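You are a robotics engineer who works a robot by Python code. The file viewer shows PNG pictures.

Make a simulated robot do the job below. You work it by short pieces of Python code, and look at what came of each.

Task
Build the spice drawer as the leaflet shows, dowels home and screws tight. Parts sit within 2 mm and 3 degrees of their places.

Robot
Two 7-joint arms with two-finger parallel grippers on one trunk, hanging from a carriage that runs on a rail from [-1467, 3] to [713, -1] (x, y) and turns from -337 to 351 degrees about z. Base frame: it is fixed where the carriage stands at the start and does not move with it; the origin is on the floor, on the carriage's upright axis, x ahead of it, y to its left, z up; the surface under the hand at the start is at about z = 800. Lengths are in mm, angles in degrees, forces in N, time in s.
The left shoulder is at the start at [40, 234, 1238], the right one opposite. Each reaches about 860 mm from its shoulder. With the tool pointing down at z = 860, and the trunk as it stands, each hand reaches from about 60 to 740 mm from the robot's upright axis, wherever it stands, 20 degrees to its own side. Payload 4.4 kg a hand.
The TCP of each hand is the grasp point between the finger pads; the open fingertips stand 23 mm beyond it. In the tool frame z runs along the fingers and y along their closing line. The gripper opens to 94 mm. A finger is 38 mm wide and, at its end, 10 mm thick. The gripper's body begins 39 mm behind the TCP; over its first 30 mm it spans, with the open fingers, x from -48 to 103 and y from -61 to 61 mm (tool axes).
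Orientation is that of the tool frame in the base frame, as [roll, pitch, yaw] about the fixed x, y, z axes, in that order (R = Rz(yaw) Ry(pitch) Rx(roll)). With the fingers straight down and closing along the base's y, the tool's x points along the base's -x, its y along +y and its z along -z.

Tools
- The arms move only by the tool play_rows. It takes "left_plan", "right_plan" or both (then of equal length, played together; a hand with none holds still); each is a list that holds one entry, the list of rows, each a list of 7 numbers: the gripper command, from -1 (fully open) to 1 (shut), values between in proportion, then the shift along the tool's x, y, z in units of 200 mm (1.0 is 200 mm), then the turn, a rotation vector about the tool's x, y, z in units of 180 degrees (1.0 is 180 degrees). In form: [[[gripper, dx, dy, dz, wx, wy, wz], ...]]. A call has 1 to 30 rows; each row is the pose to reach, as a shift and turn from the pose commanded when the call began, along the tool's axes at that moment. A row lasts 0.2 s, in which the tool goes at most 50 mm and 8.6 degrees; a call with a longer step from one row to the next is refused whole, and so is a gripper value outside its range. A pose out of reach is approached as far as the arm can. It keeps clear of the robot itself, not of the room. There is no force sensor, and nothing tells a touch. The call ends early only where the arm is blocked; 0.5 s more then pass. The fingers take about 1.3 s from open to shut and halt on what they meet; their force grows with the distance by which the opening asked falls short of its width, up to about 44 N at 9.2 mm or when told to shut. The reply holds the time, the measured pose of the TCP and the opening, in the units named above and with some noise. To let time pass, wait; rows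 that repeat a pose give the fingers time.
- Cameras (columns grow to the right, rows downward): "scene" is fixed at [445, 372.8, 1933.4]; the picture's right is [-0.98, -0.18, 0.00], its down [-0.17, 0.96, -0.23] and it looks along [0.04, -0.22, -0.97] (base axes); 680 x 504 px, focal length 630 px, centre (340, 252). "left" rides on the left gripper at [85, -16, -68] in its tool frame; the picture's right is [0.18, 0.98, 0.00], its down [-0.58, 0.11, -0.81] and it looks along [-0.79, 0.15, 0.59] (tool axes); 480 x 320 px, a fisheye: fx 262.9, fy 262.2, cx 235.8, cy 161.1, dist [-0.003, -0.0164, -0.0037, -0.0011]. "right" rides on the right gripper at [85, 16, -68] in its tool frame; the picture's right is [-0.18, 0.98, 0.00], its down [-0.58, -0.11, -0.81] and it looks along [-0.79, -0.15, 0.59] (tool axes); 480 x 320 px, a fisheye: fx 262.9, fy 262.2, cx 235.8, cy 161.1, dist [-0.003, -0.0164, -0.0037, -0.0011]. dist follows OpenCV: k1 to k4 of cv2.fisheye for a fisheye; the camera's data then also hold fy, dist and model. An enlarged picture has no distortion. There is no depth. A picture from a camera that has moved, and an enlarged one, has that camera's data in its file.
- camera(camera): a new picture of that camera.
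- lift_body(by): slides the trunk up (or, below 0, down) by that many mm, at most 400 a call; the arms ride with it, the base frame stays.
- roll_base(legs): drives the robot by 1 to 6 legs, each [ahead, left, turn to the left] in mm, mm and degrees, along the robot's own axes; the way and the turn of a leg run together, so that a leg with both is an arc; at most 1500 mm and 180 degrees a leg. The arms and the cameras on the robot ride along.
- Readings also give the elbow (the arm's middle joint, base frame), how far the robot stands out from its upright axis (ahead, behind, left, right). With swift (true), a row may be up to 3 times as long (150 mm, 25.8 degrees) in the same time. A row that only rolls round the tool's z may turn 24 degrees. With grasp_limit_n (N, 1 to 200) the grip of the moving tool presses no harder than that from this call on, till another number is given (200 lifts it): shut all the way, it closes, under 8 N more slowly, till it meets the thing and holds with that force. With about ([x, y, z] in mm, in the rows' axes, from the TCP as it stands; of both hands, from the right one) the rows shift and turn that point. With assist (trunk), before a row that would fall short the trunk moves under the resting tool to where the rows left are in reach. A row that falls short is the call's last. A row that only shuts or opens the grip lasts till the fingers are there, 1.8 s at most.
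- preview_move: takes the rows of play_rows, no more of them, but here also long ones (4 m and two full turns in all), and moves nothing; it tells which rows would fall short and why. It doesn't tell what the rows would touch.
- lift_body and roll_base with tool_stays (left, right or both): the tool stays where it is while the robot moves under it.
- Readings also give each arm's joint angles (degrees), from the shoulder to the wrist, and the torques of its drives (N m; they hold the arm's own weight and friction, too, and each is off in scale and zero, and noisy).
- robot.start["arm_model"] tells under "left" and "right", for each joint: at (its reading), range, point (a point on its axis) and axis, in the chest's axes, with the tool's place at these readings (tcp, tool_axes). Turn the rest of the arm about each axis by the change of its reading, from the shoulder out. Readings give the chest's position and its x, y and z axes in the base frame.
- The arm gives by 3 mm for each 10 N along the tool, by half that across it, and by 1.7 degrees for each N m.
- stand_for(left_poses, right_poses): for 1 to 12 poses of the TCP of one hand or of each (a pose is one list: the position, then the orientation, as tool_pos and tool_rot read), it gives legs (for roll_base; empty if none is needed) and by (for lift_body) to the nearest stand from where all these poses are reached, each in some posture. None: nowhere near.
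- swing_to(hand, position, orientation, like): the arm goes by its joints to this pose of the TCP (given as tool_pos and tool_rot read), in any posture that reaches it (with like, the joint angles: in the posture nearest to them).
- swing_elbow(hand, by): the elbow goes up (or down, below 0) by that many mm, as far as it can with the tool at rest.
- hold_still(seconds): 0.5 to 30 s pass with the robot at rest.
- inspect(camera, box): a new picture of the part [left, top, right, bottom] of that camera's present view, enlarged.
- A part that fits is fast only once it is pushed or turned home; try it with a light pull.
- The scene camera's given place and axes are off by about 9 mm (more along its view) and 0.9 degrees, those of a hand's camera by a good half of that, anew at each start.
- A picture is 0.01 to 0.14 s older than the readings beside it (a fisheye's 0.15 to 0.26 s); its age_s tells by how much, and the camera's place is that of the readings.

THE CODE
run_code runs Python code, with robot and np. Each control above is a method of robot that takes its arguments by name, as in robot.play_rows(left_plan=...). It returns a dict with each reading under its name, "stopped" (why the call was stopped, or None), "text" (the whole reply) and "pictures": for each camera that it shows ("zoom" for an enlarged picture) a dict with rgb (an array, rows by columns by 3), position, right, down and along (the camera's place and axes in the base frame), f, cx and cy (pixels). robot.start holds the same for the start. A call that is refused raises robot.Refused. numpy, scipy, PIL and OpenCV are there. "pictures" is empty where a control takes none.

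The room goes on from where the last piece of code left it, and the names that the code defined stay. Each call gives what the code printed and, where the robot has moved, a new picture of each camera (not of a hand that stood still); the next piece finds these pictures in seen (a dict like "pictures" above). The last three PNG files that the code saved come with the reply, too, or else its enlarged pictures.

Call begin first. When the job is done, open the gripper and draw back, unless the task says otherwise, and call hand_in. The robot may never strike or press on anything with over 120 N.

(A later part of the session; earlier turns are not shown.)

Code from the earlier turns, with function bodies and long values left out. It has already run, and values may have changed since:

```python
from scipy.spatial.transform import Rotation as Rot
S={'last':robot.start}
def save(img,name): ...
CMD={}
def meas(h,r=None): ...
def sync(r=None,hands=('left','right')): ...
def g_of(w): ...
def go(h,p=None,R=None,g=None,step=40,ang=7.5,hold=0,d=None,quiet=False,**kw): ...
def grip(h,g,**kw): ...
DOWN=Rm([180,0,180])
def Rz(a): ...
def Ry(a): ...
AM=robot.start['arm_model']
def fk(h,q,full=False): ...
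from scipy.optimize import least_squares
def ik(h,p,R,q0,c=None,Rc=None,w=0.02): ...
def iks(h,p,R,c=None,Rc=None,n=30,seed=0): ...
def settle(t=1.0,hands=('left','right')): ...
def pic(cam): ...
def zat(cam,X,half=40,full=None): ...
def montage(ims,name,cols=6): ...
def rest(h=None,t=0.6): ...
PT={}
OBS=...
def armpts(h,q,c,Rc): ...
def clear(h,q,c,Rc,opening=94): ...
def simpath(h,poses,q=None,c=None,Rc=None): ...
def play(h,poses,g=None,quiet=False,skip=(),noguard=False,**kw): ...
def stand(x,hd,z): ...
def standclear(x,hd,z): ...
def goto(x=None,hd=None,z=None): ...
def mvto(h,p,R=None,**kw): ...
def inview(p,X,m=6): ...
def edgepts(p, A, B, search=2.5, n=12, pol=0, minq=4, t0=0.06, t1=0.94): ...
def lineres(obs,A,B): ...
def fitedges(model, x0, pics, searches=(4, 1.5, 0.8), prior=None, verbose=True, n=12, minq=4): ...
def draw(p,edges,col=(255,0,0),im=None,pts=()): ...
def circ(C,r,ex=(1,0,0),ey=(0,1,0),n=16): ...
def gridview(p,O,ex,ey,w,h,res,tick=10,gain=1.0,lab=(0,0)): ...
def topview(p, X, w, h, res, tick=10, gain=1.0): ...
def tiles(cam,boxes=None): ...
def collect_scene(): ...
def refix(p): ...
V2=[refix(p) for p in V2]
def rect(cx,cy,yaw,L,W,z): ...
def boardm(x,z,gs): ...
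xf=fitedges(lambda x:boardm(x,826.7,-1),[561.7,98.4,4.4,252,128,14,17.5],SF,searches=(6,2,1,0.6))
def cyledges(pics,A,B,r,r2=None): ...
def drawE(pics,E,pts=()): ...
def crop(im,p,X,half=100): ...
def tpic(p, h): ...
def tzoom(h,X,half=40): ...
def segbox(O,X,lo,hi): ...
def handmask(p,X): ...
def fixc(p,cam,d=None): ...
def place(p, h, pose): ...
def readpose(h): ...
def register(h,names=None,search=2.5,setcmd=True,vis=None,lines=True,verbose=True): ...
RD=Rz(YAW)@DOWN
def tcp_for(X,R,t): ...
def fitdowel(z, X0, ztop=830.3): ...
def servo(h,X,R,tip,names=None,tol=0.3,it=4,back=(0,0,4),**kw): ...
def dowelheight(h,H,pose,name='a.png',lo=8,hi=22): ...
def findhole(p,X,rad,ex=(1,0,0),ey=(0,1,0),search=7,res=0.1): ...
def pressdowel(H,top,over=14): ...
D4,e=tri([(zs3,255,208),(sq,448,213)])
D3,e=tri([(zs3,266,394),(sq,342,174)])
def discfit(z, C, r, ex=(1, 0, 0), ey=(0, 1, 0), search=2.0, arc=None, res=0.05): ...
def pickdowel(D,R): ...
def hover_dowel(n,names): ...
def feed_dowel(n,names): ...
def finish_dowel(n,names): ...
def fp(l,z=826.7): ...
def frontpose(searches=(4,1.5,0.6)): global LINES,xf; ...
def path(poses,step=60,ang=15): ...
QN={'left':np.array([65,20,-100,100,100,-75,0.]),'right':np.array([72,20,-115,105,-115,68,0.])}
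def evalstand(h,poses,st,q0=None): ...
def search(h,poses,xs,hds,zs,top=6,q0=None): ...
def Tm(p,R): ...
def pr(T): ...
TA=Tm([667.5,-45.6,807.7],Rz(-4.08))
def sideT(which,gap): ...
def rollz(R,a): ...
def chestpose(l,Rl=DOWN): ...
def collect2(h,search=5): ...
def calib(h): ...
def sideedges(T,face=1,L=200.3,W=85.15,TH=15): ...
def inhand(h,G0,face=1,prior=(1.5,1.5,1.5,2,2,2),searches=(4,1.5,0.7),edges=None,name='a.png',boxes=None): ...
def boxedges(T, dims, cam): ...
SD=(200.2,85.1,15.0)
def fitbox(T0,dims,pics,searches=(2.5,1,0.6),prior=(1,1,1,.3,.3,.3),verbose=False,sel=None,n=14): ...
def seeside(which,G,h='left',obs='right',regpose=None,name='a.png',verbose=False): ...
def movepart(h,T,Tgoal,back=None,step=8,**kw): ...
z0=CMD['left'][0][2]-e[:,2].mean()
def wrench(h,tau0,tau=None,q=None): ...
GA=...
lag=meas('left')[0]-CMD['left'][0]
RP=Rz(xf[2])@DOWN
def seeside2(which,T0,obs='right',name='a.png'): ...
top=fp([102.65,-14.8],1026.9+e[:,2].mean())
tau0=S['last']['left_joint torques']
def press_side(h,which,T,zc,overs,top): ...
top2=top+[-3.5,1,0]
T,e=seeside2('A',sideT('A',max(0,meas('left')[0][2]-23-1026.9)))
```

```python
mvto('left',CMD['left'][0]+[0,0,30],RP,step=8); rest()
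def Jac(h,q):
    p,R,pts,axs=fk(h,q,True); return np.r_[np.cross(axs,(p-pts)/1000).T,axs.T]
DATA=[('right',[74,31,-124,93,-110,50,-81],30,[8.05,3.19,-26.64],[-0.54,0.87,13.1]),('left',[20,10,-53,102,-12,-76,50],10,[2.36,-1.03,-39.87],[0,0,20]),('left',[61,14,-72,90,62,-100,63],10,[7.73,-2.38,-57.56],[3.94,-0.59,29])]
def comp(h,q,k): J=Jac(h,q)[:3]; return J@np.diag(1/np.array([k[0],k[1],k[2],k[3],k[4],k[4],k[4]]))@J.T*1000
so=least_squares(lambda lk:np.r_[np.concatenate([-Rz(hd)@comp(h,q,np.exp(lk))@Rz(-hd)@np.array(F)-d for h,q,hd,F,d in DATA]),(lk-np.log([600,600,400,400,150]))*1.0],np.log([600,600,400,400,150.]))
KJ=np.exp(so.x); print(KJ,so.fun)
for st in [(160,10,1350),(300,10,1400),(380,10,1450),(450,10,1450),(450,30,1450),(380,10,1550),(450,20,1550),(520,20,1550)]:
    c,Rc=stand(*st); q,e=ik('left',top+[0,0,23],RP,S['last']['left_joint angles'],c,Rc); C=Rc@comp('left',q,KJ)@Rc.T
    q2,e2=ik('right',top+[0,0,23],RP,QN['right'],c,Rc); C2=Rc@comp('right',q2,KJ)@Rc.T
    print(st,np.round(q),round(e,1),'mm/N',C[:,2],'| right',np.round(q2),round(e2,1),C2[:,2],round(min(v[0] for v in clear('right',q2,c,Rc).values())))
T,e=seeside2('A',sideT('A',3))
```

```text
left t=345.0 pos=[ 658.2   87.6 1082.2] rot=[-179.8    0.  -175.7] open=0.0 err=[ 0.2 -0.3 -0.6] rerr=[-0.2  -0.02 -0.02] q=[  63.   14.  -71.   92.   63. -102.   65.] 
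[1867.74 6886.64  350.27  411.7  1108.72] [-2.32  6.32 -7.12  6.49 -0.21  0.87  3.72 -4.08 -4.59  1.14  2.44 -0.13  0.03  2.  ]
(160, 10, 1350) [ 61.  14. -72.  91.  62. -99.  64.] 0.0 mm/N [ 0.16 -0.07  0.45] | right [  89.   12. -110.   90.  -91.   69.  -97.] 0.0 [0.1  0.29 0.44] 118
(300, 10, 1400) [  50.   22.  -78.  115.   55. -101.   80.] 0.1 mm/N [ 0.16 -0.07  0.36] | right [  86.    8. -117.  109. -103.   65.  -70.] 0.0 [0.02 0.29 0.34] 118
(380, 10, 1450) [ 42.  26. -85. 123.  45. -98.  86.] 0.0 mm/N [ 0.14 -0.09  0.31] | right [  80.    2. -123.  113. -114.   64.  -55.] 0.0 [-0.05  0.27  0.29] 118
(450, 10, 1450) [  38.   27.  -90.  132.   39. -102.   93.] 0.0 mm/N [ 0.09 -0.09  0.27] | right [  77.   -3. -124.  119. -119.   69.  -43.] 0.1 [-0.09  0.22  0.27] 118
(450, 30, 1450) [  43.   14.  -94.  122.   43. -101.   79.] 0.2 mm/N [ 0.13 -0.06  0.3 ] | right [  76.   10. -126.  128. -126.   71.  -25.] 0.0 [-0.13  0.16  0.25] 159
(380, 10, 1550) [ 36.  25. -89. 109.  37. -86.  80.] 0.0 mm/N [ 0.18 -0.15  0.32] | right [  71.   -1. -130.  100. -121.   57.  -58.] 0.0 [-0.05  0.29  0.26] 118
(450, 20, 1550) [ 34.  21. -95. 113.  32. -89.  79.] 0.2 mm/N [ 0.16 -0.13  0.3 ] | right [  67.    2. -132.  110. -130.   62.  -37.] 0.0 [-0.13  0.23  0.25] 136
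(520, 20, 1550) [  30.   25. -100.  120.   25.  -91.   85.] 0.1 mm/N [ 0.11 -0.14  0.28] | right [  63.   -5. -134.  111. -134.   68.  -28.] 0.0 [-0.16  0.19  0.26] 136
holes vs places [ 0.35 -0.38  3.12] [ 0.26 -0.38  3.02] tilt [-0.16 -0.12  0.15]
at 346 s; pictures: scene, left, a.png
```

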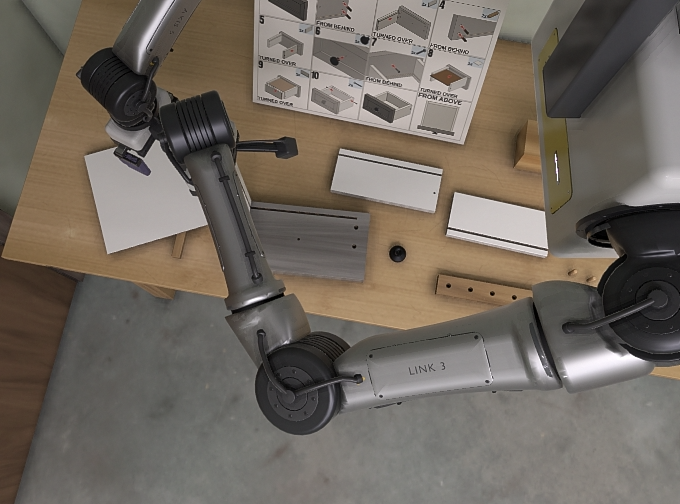

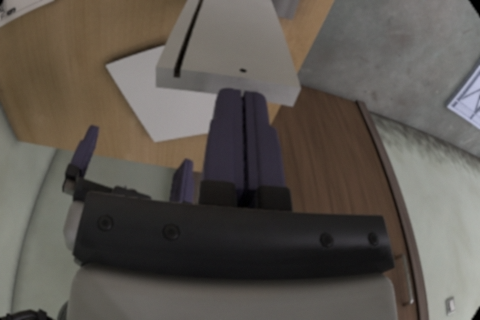

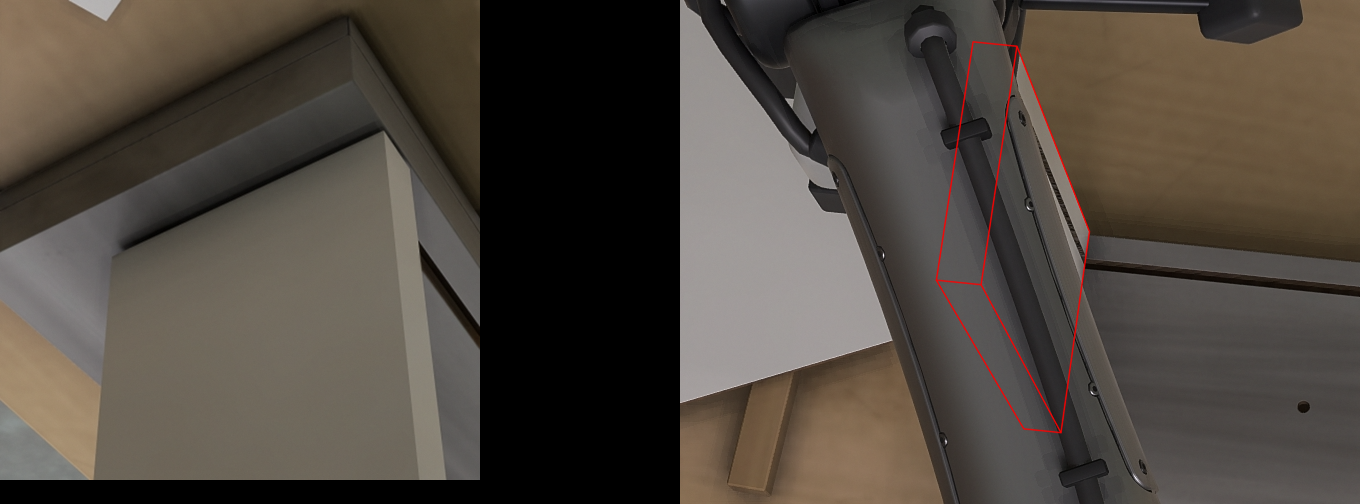

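```python
def simstay(hands,st1,n=10):
    x0,_,h0=S['last']['robot x, y, heading']; z0=S['last']['chest position'][2]; out={}
    for h in ('left','right'):
        q=np.array(S['last'][h+'_joint angles']); p,R=meas(h); cl=1e9; em=0; rg=np.array(AM[h]['range']); mg=1e9
        seq=[(x0,h0,z0+t*(st1[2]-z0)) for t in np.linspace(0,1,4)]+[(x0,h0+t*(st1[1]-h0),st1[2]) for t in np.linspace(0,1,5)]+[(x0+t*(st1[0]-x0),st1[1],st1[2]) for t in np.linspace(0,1,n)]
        for s_ in seq:
            c,Rc=stand(*s_)
            if h in hands: q,e=ik(h,p,R,q,c,Rc); em=max(em,e)
            w=clear(h,q,c,Rc); cl=min(cl,min(v[0] for v in w.values()),1e9 if h in hands else min(v[1] for v in w.values())); mg=min(mg,np.minimum(q-rg[:,0],rg[:,1]-q).min())
        out[h]=(round(cl),round(em,1),round(mg),np.round(q))
    return out
def gostay(hands,x=None,hd=None,z=None,minclear=40):
    x0,_,h0=S['last']['robot x, y, heading']; z0=S['last']['chest position'][2]
    st1=(x0 if x is None else x,h0 if hd is None else hd,z0 if z is None else z); o=simstay(hands,st1); print(o)
    for h,v in o.items():
        if v[0]<minclear or v[1]>1: raise RuntimeError('GUARD stay')
    ts='both' if len(hands)==2 else hands[0]
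    def chk(r):
        S['last']=r
        if r['stopped']: print(r['text']); sync(); raise RuntimeError('stay stopped')
    if abs(st1[2]-z0)>2: chk(robot.lift_body(by=st1[2]-z0,tool_stays=ts))
    if abs(st1[1]-h0)>0.5: chk(robot.roll_base(legs=[[0,0,st1[1]-h0]],tool_stays=ts))
    x1,_,h1=S['last']['robot x, y, heading']; a=np.radians(h1)
    if abs(st1[0]-x1)>3: chk(robot.roll_base(legs=[[(st1[0]-x1)*np.cos(a),-(st1[0]-x1)*np.sin(a),0]],tool_stays=ts))
    settle(1.2); print('stand',S['last']['robot x, y, heading'],S['last']['chest position'],S['last']['left_tool_pos'],S['last']['right_tool_pos'],S['last']['right_elbow'],S['last']['left_elbow'])
for st in [(400,15,1450),(400,25,1450),(430,30,1450)]: print(st,simstay(['left','right'],st))
```

```text
(400, 15, 1450) {'left': (352, np.float64(0.1), 12, array([  44.,   21.,  -85.,  126.,   47., -103.,   86.])), 'right': (119, np.float64(0.0), 6, array([  89.,   12., -141.,  107., -111.,   42.,  136.]))}
(400, 25, 1450) {'left': (352, np.float64(0.0), 13, array([  46.,   14.,  -88.,  120.,   48., -102.,   80.])), 'right': (119, np.float64(0.0), 5, array([  88.,   24., -141.,  114., -119.,   45.,  145.]))}
(430, 30, 1450) {'left': (352, np.float64(0.0), 11, array([  46.,   12.,  -91.,  122.,   47., -103.,   80.])), 'right': (119, np.float64(0.1), 3, array([  85.,   29., -140.,  120., -128.,   50.,  154.]))}
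at 346 s; pictures: none, as the robot has not moved
```

```python
gostay(['left','right'],x=390,hd=15,z=1450)
mvto('left',top+[0,0,23+5],RP,step=10); rest(); tau0=S['last']['left_joint torques']; sync(hands=('left',))
press_side('left','A',T,1026.9,(8,16,22),top)
```

```text
{'left': (352, np.float64(0.1), 13, array([  44.,   21.,  -85.,  124.,   47., -102.,   85.])), 'right': (119, np.float64(0.0), 6, array([  89.,   13., -141.,  105., -109.,   42.,  133.]))}
stand [393.3, -1.0, 14.7] [391.7, -1.4, 1449.8] [660.8, 87.4, 1081.8] [796.6, 16.8, 1010.7] [863.4, -188.0, 1418.7] [588.4, 404.4, 1194.3]
left t=357.7 pos=[ 657.8   90.4 1059.8] rot=[-179.9   -0.1 -175.5] open=0.0 err=[-1.86 -0.29 -0.63] rerr=[-0.11  0.09  0.18] q=[  43.   22.  -86.  122.   45. -100.   84.] 
over 8 tip gap 3.099999999999909 lag [ 0.44 -0.59 11.1 ] F [  4.08   1.41 -26.12]
over 16 tip gap 3.0 lag [ 0.94 -0.79 19.  ] F [  5.72   1.26 -46.32]
TEXT: ['stopped in row 2 (left hand): the arm was blocked; the commanded pose is now the measured one']
STOP stopped in row 2 (left hand): the arm was blocked; the commanded pose is now the measured one
left t=363.2 pos=[ 661.4   89.7 1053. ] rot=[-179.9    0.2 -175.6] open=0.0 err=[ 1.74 -0.99 25.1 ] rerr=[-0.08 -0.21  0.08] q=[ 42.  22. -86. 121.  44. -99.  83.] STOPPED stopped in row 2 (left hand): the arm was blocked; the commanded pose is now the measured one
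Traceback (most recent call last):
  File "code62", line 23, in press_side
    go(h,[top[0],top[1],zc+23-ov],RP,step=3,quiet=True); rest(t=0.6); F=wrench(h,tau0)[0]
    ~~^^^^^^^^^^^^^^^^^^^^^^^^^^^^^^^^^^^^^^^^^^^^^^^^^
  File "code4", line 38, in go
    return play(h,ps,g,quiet=quiet,**kw)
  File "code23", line 40, in play
    return _play(h,poses,g,quiet,**kw)
  File "code14", line 11, in play
    print('STOP',r['stopped']); CMD[h]=(np.array(ch[-1][0],float),ch[-1][1]); show(h); sync(hands=(h,)); raise RuntimeError('stopped')
                                                                                                         ^^^^^^^^^^^^^^^^^^^^^^^^^^^^^
RuntimeError: stopped
at 363 s; pictures: scene, left
```

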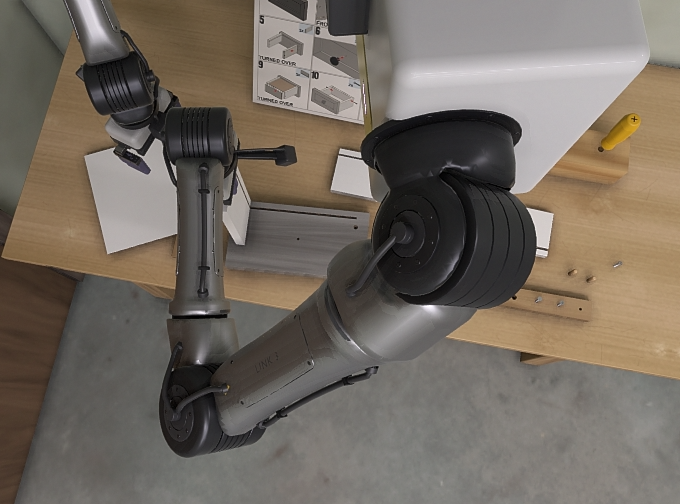

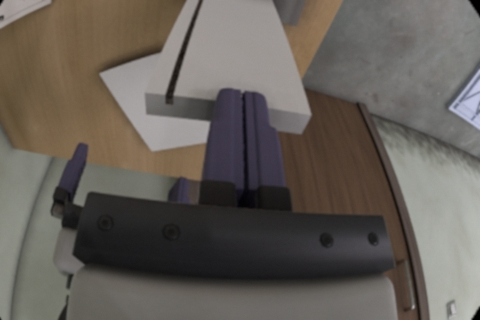

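```python
def gapnow(which,g0,name=None):
    T,e=seeside2(which,sideT(which,g0),name=name); return e[:,2]
def rockpress(h,which,ly,gap,lag=21,R=None):
    s=1 if which=='A' else -1; R=RP if R is None else R
    top=fp([s*102.65,ly],1026.9+gap)
    sync(hands=(h,)); go(h,[CMD[h][0][0],CMD[h][0][1],top[2]+23+6],R,step=8,quiet=True)
    mvto(h,top+[0,0,23+4],R,step=12,quiet=True); rest(t=0.5); t0=S['last'][h+'_joint torques']; sync(hands=(h,))
    try:
        go(h,top+[-1,0,23-lag],R,step=4,quiet=True); rest(t=0.6)
        print('ly',ly,'tip gap',round(meas(h)[0][2]-23-1026.9,1),'lag',meas(h)[0]-CMD[h][0],'F',wrench(h,t0)[0])
        go(h,top+[0,0,23+6],R,step=8,quiet=True); rest(t=0.5)
    except RuntimeError as ex:
        print(ex); mvto(h,top+[0,0,23+6],R,step=8,quiet=True); rest(t=0.5)
g=np.array([3.,3.])
for ly in (-42,12):
    rockpress('left','A',ly,g.mean()); g=gapnow('A',g.mean(),'a.png')
```

```text
ly -42 tip gap 3.1 lag [ 2.33 -1.36 21.1 ] F [  5.26  -4.37 -51.04]
holes vs places [ 1.08 -0.64  3.79] [ 1.33 -0.64  3.76] tilt [-0.03 -0.16 -0.39]
ly 12 tip gap 3.1 lag [ 1.61  0.09 20.33] F [  0.92   0.88 -48.18]
holes vs places [ 1.   -0.48  3.29] [ 1.43 -0.49  2.98] tilt [-0.45 -0.57 -0.69]
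at 376 s; pictures: scene, left, a.png
```

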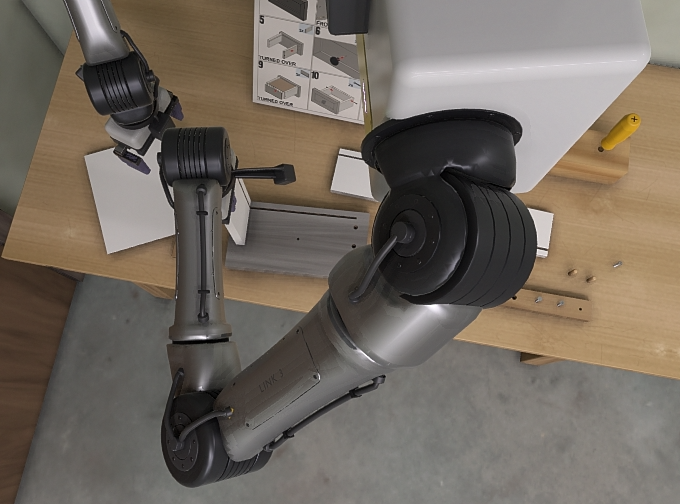

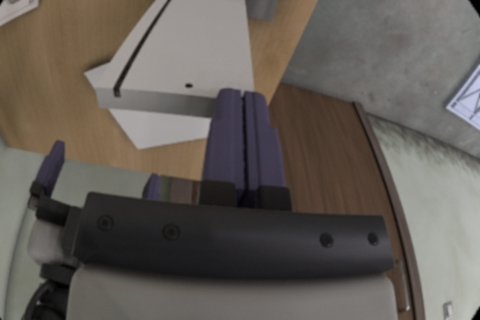

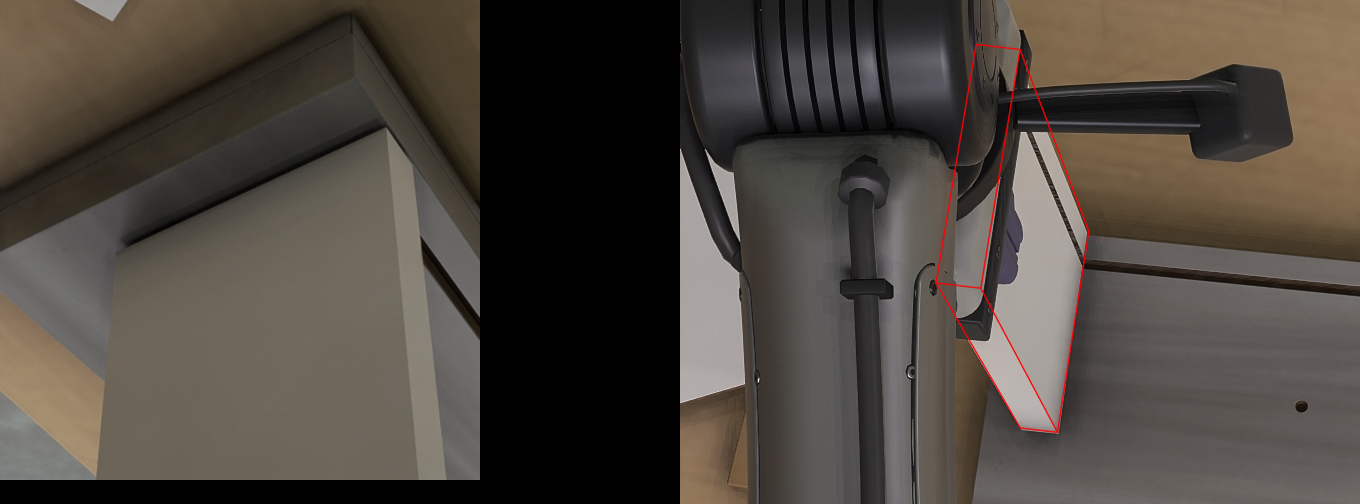

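```python
def tauof(h,q,F,hd): return Jac(h,q)[:3].T@(Rz(-hd)@np.array(F,float))
qa=[61,14,-72,90,61,-99,64]; qb=[42,22,-86,121,44,-99,83]; qc=[20,10,-53,102,-12,-76,50]
for n,q,F,hd in [('ok',qa,[5.2,-1.4,-58.3],10),('blocked',qa,[6,-1.4,-69],10),('ok',qb,[5.3,-4.4,-51],15),('blocked',qb,[6,1,-61],15),('ok',qc,[4.4,-2.9,-44.3],10)]: print(n,tauof('left',q,F,hd))
for st in [(450,15,1630),(550,15,1630),(620,45,1630),(660,60,1630),(700,75,1630),(500,60,1630),(600,0,1630)]:
    c,Rc=stand(*st)
    for h in('left','right'):
        s=iks(h,top+[0,0,23],RP,c,Rc,n=10)
        s=[(np.abs(tauof(h,q,[0,0,-60],st[1])).max(),m,q) for m,q,el in s if m>5]
        if s: t,m,q=min(s,key=lambda a:a[0]); print(st,h,round(t,1),round(m),np.round(q),tauof(h,q,[0,0,-60],st[1]))
ims=[]
for n in('f1','f2'):
    pass
z=refix(V2[1]) ; 
p=[t for t in V2 if inview(t,np.array([768,-40,808.]),20)]
Tz=TA; ims=[]
for t in p[:2]:
    t=dict(t); t['rgb']=np.clip(t['rgb']*2.0,0,255).astype(np.uint8); ims.append(t['rgb'])
montage(ims,'a.png')
```

```text
ok [-26.02   6.24 -17.12  -9.9   -0.51   0.6    0.  ]
blocked [-30.83   7.52 -20.29 -11.74  -0.6    0.66   0.  ]
ok [-10.84   6.12  -9.82 -12.34  -0.68   0.86   0.  ]
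blocked [-12.46  10.33 -11.84 -15.64  -0.96   0.03   0.  ]
ok [-18.24   8.08  -6.83 -16.27   3.78  -2.53  -0.  ]
(450, 15, 1630) left 11.5 8 [  61.    6. -139.  101. -139.   54.  -65.] [-11.19   5.85 -11.5  -10.84  -0.     0.01  -0.  ]
(450, 15, 1630) right 17.9 5 [  20.   12.  -85.   93. -159.   84.  -87.] [-11.19  15.17  -7.79 -17.88   0.     0.     0.  ]
(550, 15, 1630) right 17.5 8 [ -26.   -8.  -43.   96.  156.   82. -128.] [ -5.39  15.91   8.52 -17.48   0.    -0.    -0.  ]
(620, 45, 1630) right 19.0 28 [-16.   7. -62. 101. -11. -87. 103.] [ -3.21  15.65   4.13 -19.04  -0.    -0.    -0.  ]
(660, 60, 1630) left 15.9 5 [  47.    5. -142.  110. -155.   70.  -96.] [ -2.41   7.69  -8.41 -15.91  -0.01   0.01  -0.  ]
(660, 60, 1630) right 18.9 28 [-17.   6. -63. 100. -13. -87. 119.] [ -2.41  16.11   4.67 -18.92  -0.    -0.    -0.  ]
(700, 75, 1630) right 18.7 26 [-19.   3. -62.  97. -15. -86. 132.] [ -2.35  16.9    5.59 -18.69  -0.    -0.    -0.  ]
(500, 60, 1630) left 13.8 11 [  52.  -12. -135.   90. -133.   61. -107.] [ -7.21  11.92 -13.78 -10.78  -0.01   0.01  -0.  ]
(500, 60, 1630) right 18.8 32 [  1.  29. -71. 110.  10. -83. 127.] [ -7.21   8.54  -3.63 -18.83  -0.    -0.     0.  ]
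(600, 0, 1630) right 16.9 12 [ -31.   -8.  -51.   93.  152.   80. -134.] [ -1.18  16.89  10.04 -16.56   0.     0.     0.  ]
at 376 s; pictures: a.png
```

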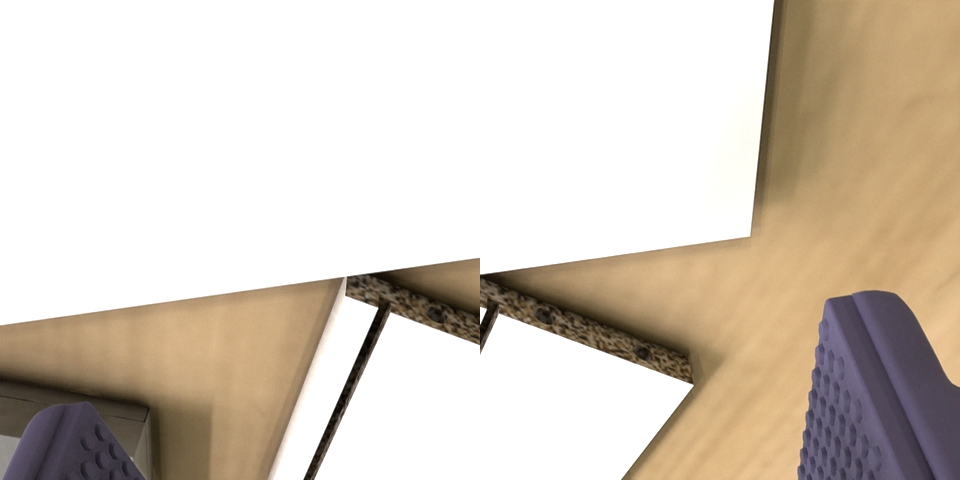

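```python
mvto('left',fp([102.65,-14.8],1026.9+3+23+8),RP,step=10,quiet=True)
Rg=Rz(xf[2])@Ry(45)@Rz(180)@DOWN
pg=fp([102.65+21,-20.3],935)
print(Rg[:,2],Rg[:,0])
pre=pg+Rz(xf[2])@[55,0,10]
print(simpath('right',path([meas('right'),(pre+[20,0,40],Rg),(pre,Rg),(pg,Rg)])))
mvto('right',pre+[20,0,40],Rg,quiet=True); mvto('right',pre,Rg); rest()
TS=sideT('A',3); pose=readpose('right'); f=place(pic('right'),'right',pose)
save(draw(f,boxedges(TS,SD,f['position'])),'a.png')
```

```text
[-0.71 -0.05 -0.71] [ 0.71  0.05 -0.71]
(array([  63.62,    5.9 , -124.86,   75.28,  -57.01,   58.98,   62.55]), np.float64(0.05955728236894186), np.float64(7.1471187816109705), np.float64(21.078411066857086), {'wall': array([126.02, 347.73]), 'leaflet': array([187.17, 191.36]), 'drivers': array([495.04, 532.68]), 'cab': array([251.91, 270.68]), 'table': array([191.6 ,  97.73])})
right t=379.8 pos=[735.6  88.  942.4] rot=[180.   44.9   4.2] open=93.9 err=[-0.26 -2.8  -2.6 ] rerr=[ 0.01 -0.1  -0.02] q=[  61.    8. -115.   67.  -62.   70.   59.]
at 380 s; pictures: scene, right, left, a.png
```

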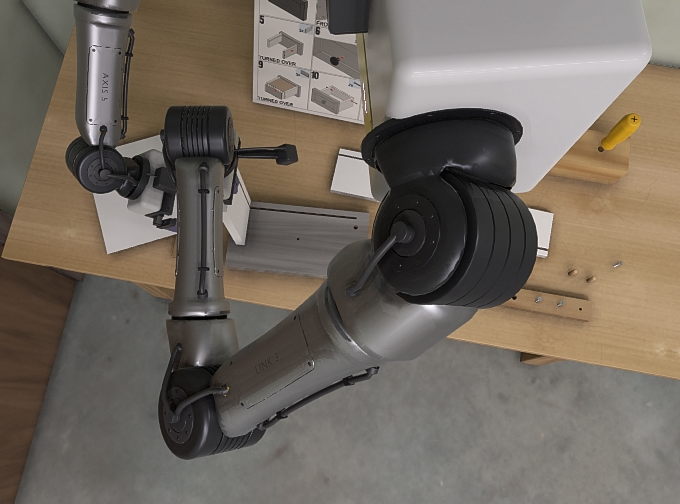

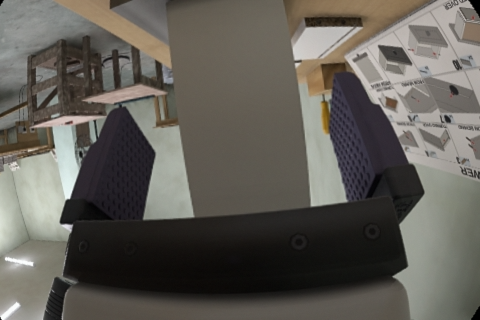

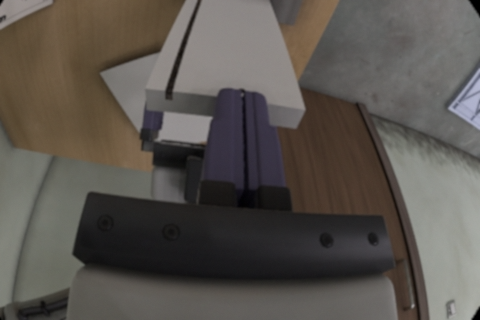

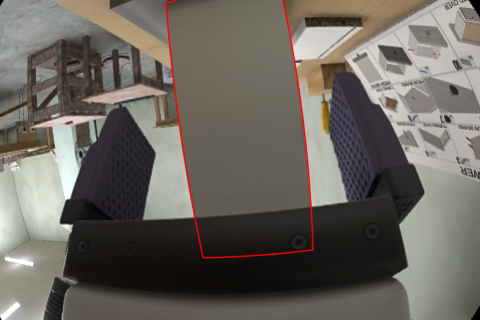

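```python
CMD['right']=readpose('right'); go('right',pg+Rz(xf[2])@[25,0,0],Rg,step=10,quiet=True); rest(t=0.5); CMD['right']=readpose('right'); go('right',pg,Rg,step=8); grip('right',1.0); rest()
sync(); tR=S['last']['right_joint torques']; tL=S['last']['left_joint torques']; zR=meas('right')[0][2]
def both(tag):
    rest(t=0.6); FL=wrench('left',tL)[0]; FR=wrench('right',tR)[0]
    print(tag,'tip gap',round(meas('left')[0][2]-23-1026.9,1),'right dz',round(meas('right')[0][2]-zR,1),'FL',FL,'FR',FR,'sum',round(FL[2]+FR[2]),'lags',round((meas('left')[0]-CMD['left'][0])[2],1),round((meas('right')[0]-CMD['right'][0])[2],1)); return -(FL[2]+FR[2])
go('right',d=[0,0,-13],step=3,quiet=True); both('right')
for ov in (7,13,17):
    go('left',fp([101.65,-14.8],1026.9+23-ov),RP,step=3,quiet=True); F=both(ov)
    if F>85: break
```

```text
right t=383.3 pos=[681.2  86.7 935. ] rot=[179.9  44.9   4.1] open=93.9 err=[ 0.19 -0.05  0.  ] rerr=[-0.06 -0.1  -0.05] q=[  60.    8. -117.   75.  -65.   64.   66.] 
right t=384.6 pos=[680.7  86.6 935.1] rot=[180.  45.   4.] open=84.9 err=[-0.31 -0.15  0.1 ] rerr=[ 0.   -0.   -0.22] q=[  59.    8. -117.   75.  -65.   64.   66.] 
right tip gap 10.4 right dz -0.1 FL [-0.1  -0.36  1.33] FR [  8.05   9.15 -37.52] sum -36 lags -1.0 12.9
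7 tip gap 1.6 right dz -0.5 FL [  0.29   0.73 -23.49] FR [  8.65  10.2  -37.65] sum -61 lags 8.6 12.5
13 tip gap 0.9 right dz -1.6 FL [  2.2    0.46 -33.68] FR [  7.86  10.36 -34.27] sum -68 lags 13.9 11.4
17 tip gap 0.9 right dz -3.0 FL [  4.33  -0.24 -41.57] FR [  6.77   9.86 -30.5 ] sum -72 lags 17.9 10.0
at 392 s; pictures: scene, right, left
```

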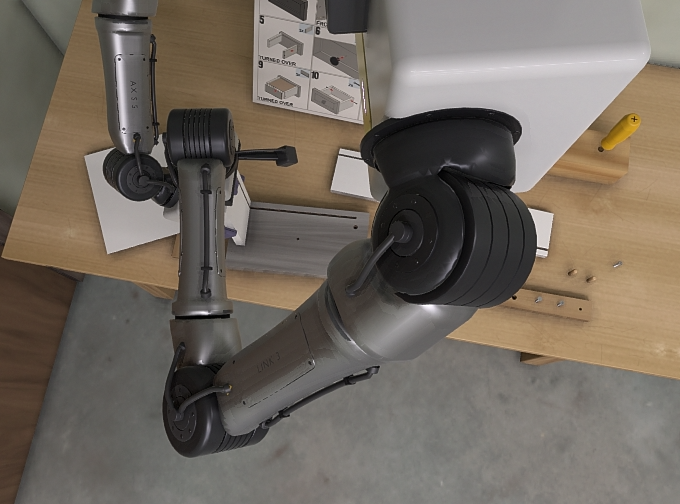

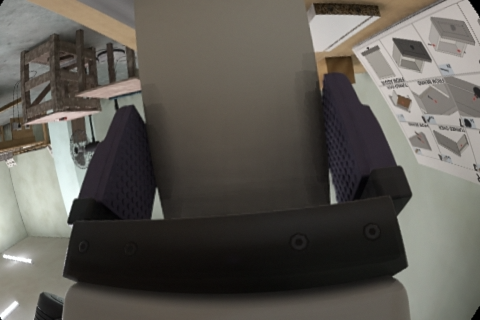

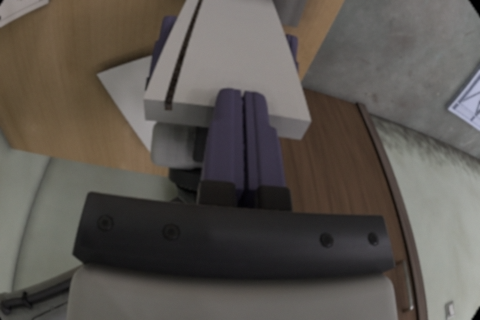

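```python
go('left',fp([101.65,-14.8],1026.9+23-20),RP,step=3,quiet=True); both(20)
go('right',d=[0,0,-4],step=2,quiet=True); both('r+4')
go('left',d=[0,0,30],step=8,quiet=True)
go('right',d=[0,0,(meas('right')[0]-CMD['right'][0])[2]],step=4,quiet=True); rest(t=0.5)
grip('right',-1,quiet=True); mvto('right',pre+[20,0,0],Rg,step=12,quiet=True)
Rv=Rz(xf[2])@Ry(20)@Rz(180)@DOWN
mvto('right',fp([215,-20],885),Rv); rest()
pose=register('right',names=[])
z=place(zat('right',fp([110,-20],830),half=75),'right',pose)
im=gridview(z,fp([110.15,-20.3],826.7),Rz(xf[2])@[0,1,0],(0,0,-1),100,24,0.12,5,gain=2.0)
save(im,'a.png'); save(np.clip(z['rgb']*1.6,0,255).astype(np.uint8),'b.png')
```

```text
20 tip gap 0.9 right dz -3.1 FL [  6.31  -0.83 -50.43] FR [  5.43   8.86 -29.06] sum -79 lags 20.9 9.9
r+4 tip gap 0.9 right dz -3.1 FL [  5.06  -1.68 -50.6 ] FR [  9.44  14.09 -41.6 ] sum -92 lags 20.9 13.9
right t=402.4 pos=[773.4  92.6 886.2] rot=[179.7  20.    4. ] open=93.9 err=[ 1.31 -1.17  1.2 ] rerr=[-0.28 -0.02 -0.12] q=[  63.    4. -125.   67.  -80.   52.   71.] 
reg [] 39 pos [773.78  91.83 885.95] rpy [179.27  20.12   3.8 ] corr [-0.47 -0.48 -0.19] sd [0.35 0.3  0.26] vs cmd [ 1.69 -1.94  0.95]
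at 403 s; pictures: scene, right, left, a.png, b.png
```

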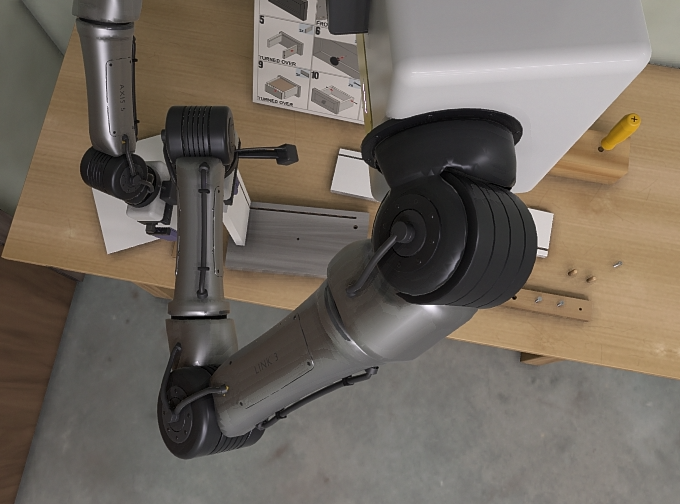

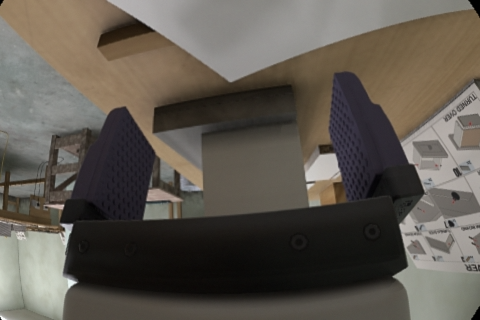

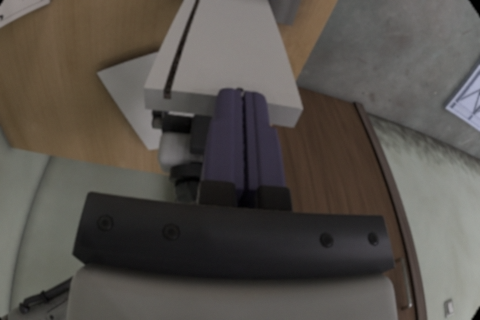

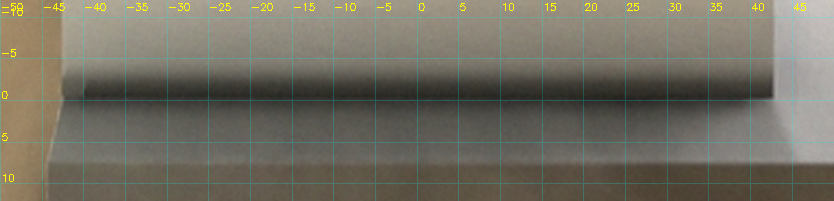

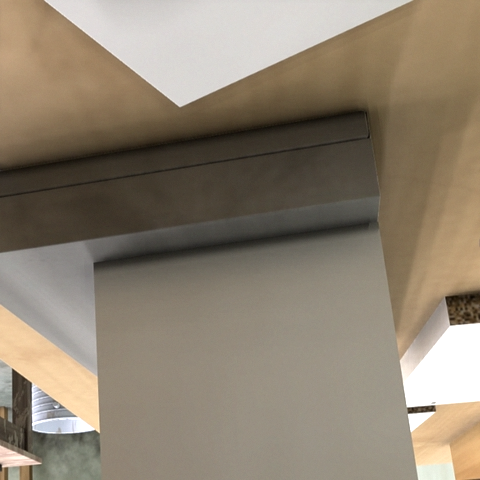

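```python
def dobox(P,T,dims):
    L=(P-T[:3,3])@T[:3,:3]; return np.linalg.norm(np.maximum(np.abs(L)-np.array(dims)/2,0),axis=-1)
OBS['sideA']=lambda P:dobox(P,sideT('A',0),SD)
def handpts(p,R,h,opening=94):
    s=1 if h=='right' else -1; w=opening/2
    L=[[x,y,z,0] for x in (-48,-24,0,25) for y in (-61,-30,0,30,61) for z in (-39,-69)]+[[x,y,z,0] for x in (-19,19) for y in (-w-10,-w,w,w+10) for z in (23,0,-20)]+[[88,16*s,-72,24],[60,8*s,-85,12],[0,0,-100,48]]
    L=np.array(L,float); return p+L[:,:3]@R.T,L[:,3]
mvto('left',CMD['left'][0]+[0,0,50],RP,skip=('sideA',),quiet=True)
p,R=chestpose([380,376,-250],Rz(-60)@DOWN); mvto('left',p,R,g=-1)
mvto('right',[800,90,1010],Rz(-176)@DOWN,quiet=True)
mvto('right',[800,140,1130],Rz(-120)@DOWN,quiet=True)
mvto('right',[780,170,1130],Rz(-30)@DOWN); print(S['last']['right_elbow'])
goto(hd=30)
goto(x=-170,z=1400)
print(S['last']['right_tool_pos'],S['last']['right_elbow'],S['last']['right_joint angles'])
mvto('right',[150,110,1000],RD,quiet=True)
TIP=pickdowel(D3,RD)
```

```text
left t=407.1 pos=[ 667.6  460.7 1201.7] rot=[-180.    -0.1  134.2] open=93.3 err=[3.32 2.32 1.21] rerr=[ 0.08  0.06 -0.44] q=[ 64.  78. -77. 125.  78. -83. -13.] 
right t=413.8 pos=[ 778.5  169.  1129.3] rot=[179.8   0.3 149.9] open=93.9 err=[-1.5 -1.  -0.7] rerr=[ 0.02 -0.36 -0.1 ] q=[  94.    1. -121.   98.  -90.   59.  -39.] 
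[848.8, -103.6, 1455.6]
stand [399.3, -1.3, 29.7] [396.4, -0.6, 1446.9]
stand [-179.3, 0.2, 29.9] [-173.5, 0.9, 1401.9]
[155.2, 265.0, 1081.5] [293.6, 20.4, 1409.8] [94.1, 1.0, -121.0, 98.2, -90.5, 58.9, -38.8]
top in tool [11.25  0.45 28.77] world [ 52.81  68.19 830.3 ]
top in tool [ 6.94 -1.38 17.89] world [ 52.91  68.14 830.3 ]
right t=434.6 pos=[ 58.   70.  885.2] rot=[ 180.    -0.1 -175.8] open=6.1 err=[-2.86  0.95 -1.1 ] rerr=[-0.01  0.1  -0.17] q=[  60.   17. -128.  112. -139.   65.  -37.] 
before [ 8.15 -0.2  10.54] after [ 8.25 -0.15 10.53] TIP [ 8.25 -0.3  40.53]
at 435 s; pictures: scene, right, left, a.png
```

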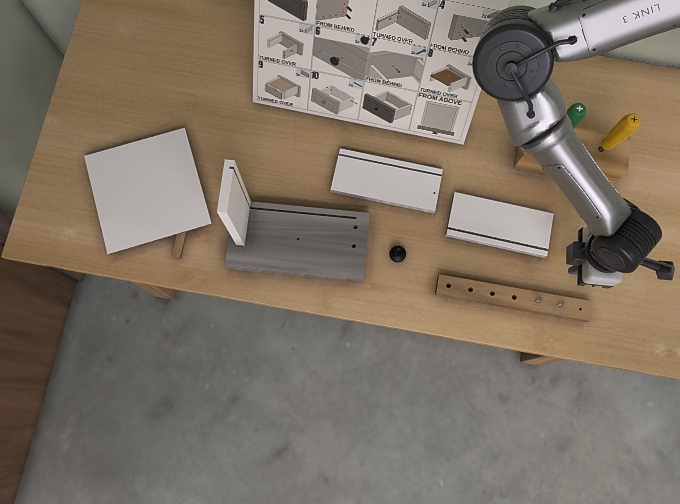

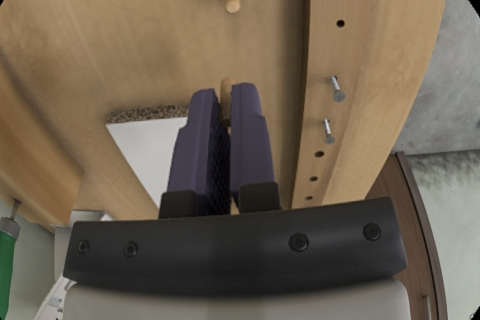

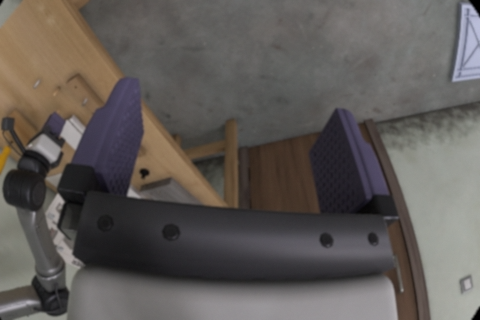

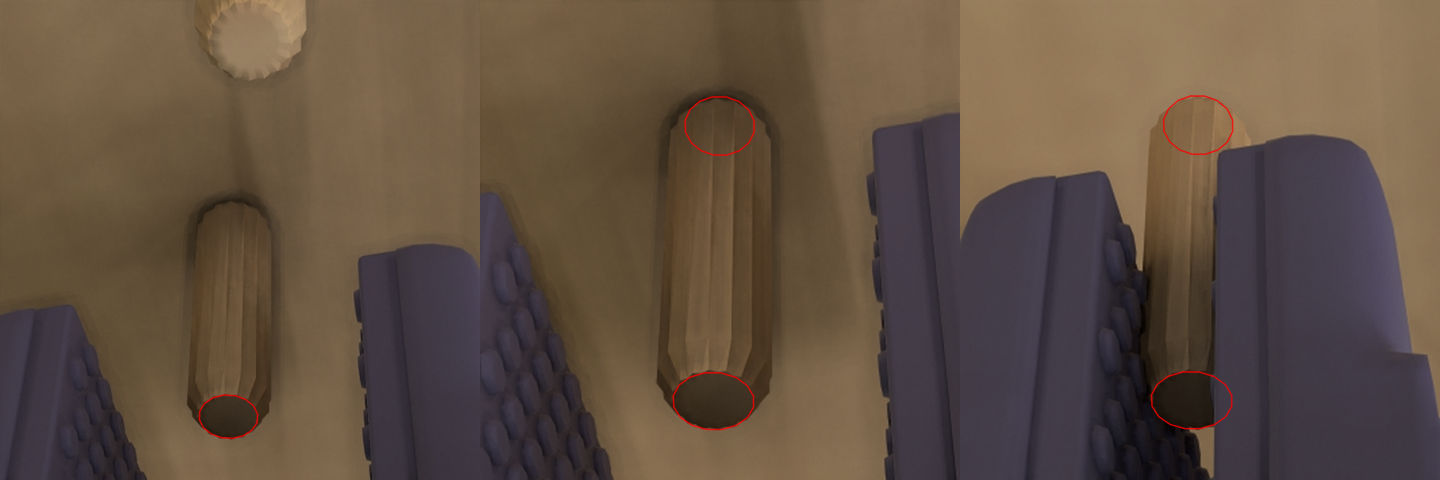

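```python
mvto('right',[200,110,950],RD,quiet=True)
goto(x=-10); frontpose()
hover_dowel('f1',['f2','fc'])
e=feed_dowel('f1',['f2','fc'])
def pressdowel(H,top,over=19):
    grip('right',1.0,quiet=True)
    T=[0,-4,23]
    go('right',tcp_for(H+[0,0,top+6],RD,T),RD,step=25,quiet=True); rest(t=0.5); sync(hands=('right',)); t0=S['last']['right_joint torques']
    go('right',tcp_for(H+[0,0,18-over],RD,T),RD,step=3,quiet=True); rest(t=0.7)
    print('press: tip height',(meas('right')[0]-H)[2]-23,'lag',meas('right')[0]-CMD['right'][0],wrench('right',t0)[0])
    go('right',d=[0,0,over+10],step=8,quiet=True)
    go('right',tcp_for(H+[0,0,8],RD,[8,0,41]),g=g_of(30),step=15,quiet=True); rest(t=0.6)
if e[2]<-8: finish_dowel('f1',['f2','fc'])
```

```text
stand [-3.6, -3.0, 30.0] [-3.1, -0.4, 1399.8]
fit [557.45  97.8    4.65] n [13, 7, 15, 12, 15] med [0.02, 0.04, 0.01, 0.02, 0.01]
reg ['f1', 'f2', 'fc'] 31 pos [467.84  58.6  880.99] rpy [-179.88    0.02 -175.57] corr [ 0.33 -0.21 -0.88] sd [0.07 0.09 0.14] vs cmd [ 1.76  0.87 -1.25]
servo err [-0.41  0.57  0.22] rot [-0.08 -0.02  0.07]
servo err [-0.5  -0.41 -0.24] rot [-0.07 -0.03 -0.42]
servo err [-1.59 -0.32 -0.39] rot [-0.11 -0.04  0.1 ]
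servo err [-0.05 -0.36  0.01] rot [0.37 0.05 0.08]
servo err [0.47 0.01 0.33] rot [-0.08 -0.02  0.08]
cmd -1.8 true [-0.41 -0.11 -2.35]
cmd -5 true [-0.58 -0.15 -4.82]
cmd -10 true [-0.51 -0.15 -6.5 ]
cmd -15 true [-0.32 -0.12 -9.29]
cmd -20 true [  0.14  -0.1  -12.74]
fit [557.83  98.13   4.55] n [10, 7, 14, 9, 14] med [0.03, 0.06, 0.02, 0.03, 0.01]
reg ['f2'] 47 pos [465.16  58.52 879.77] rpy [-179.95   -0.08 -175.6 ] corr [ 0.07 -0.49  0.68] sd [0.07 0.1  0.14] vs cmd [-1.19  0.66 -0.53]
stands out 19.499999999999957
press: tip height 17.799999999999955 lag [ 0.23  1.12 18.8 ] [ 13.04  10.61 -46.62]
fit [557.88  98.18   4.54] n [9, 7, 14, 10, 12] med [0.03, 0.08, 0.01, 0.05, 0.01]
reg ['f2'] 50 pos [465.69  57.6  875.38] rpy [-179.91    0.39 -176.08] corr [ 0.12  0.19 -1.04] sd [0.06 0.1  0.14] vs cmd [-0.47 -0.31 -0.32]
stands out 18.29999999999996
at 466 s; pictures: scene, right, left, a.png, b.png
```

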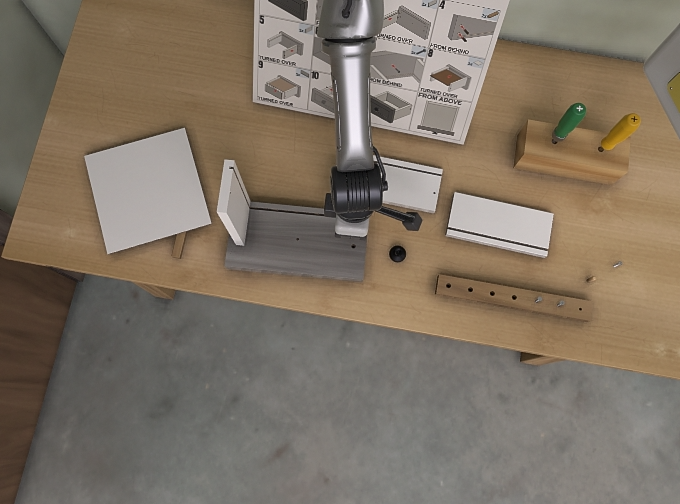

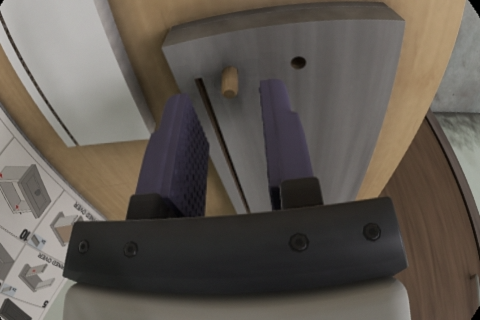

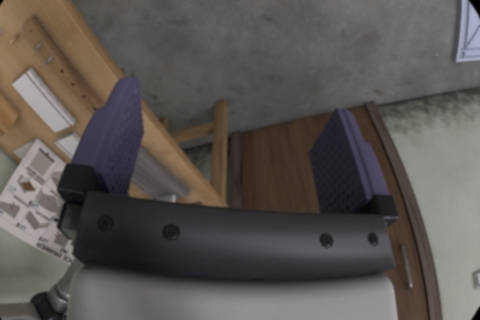

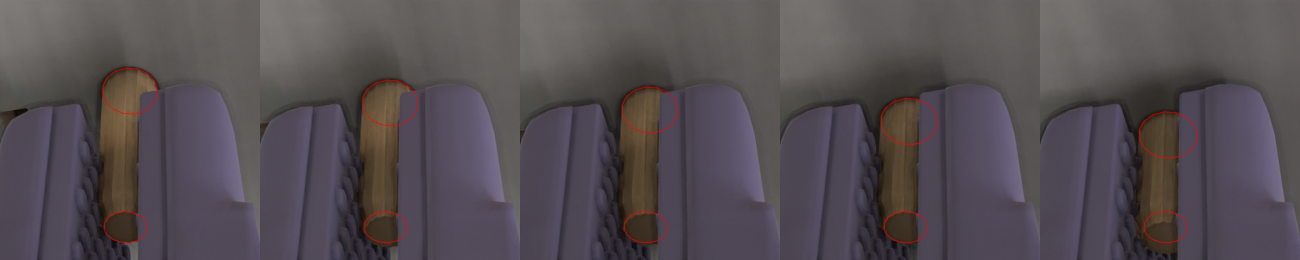

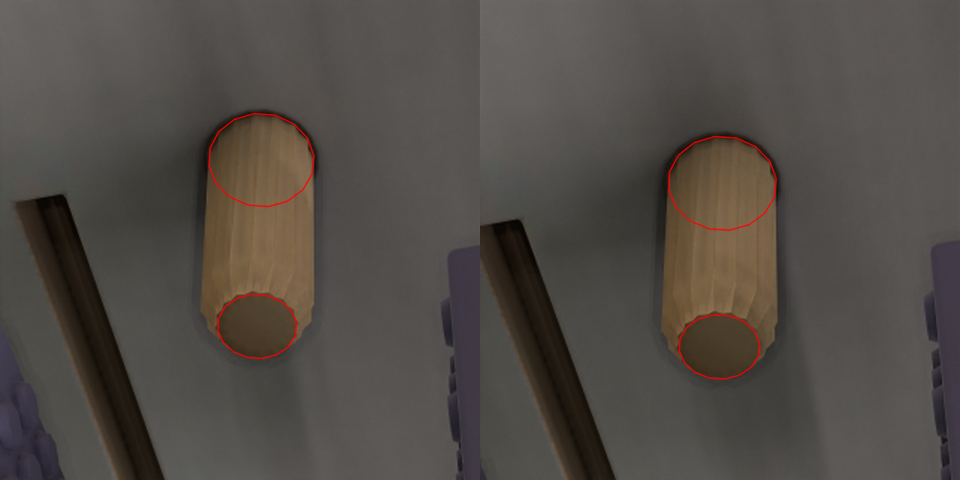

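```python
PT.pop('f1')
mvto('right',[420,110,950],RD,quiet=True)
goto(x=-200)
mvto('right',[60,90,950],RD,quiet=True)
TIP=pickdowel(D4,RD)
```

```text
stand [-202.0, 1.8, 29.6] [-200.8, 0.0, 1400.4]
top in tool [ 8.54  2.   29.55] world [ 17.56  75.14 830.3 ]
top in tool [ 7.51 -0.23 17.92] world [ 17.61  75.09 830.3 ]
right t=481.2 pos=[ 25.6  76.2 884.2] rot=[-179.6    0.4 -175.6] open=6.3 err=[ 0.04  0.2  -2.1 ] rerr=[-0.37 -0.43  0.03] q=[  58.   17. -125.  112. -139.   68.  -39.] 
before [ 8.8  -0.3  10.24] after [ 9.   -0.3  10.19] TIP [ 9.   -0.3  40.19]
at 481 s; pictures: scene, right, left, a.png
```

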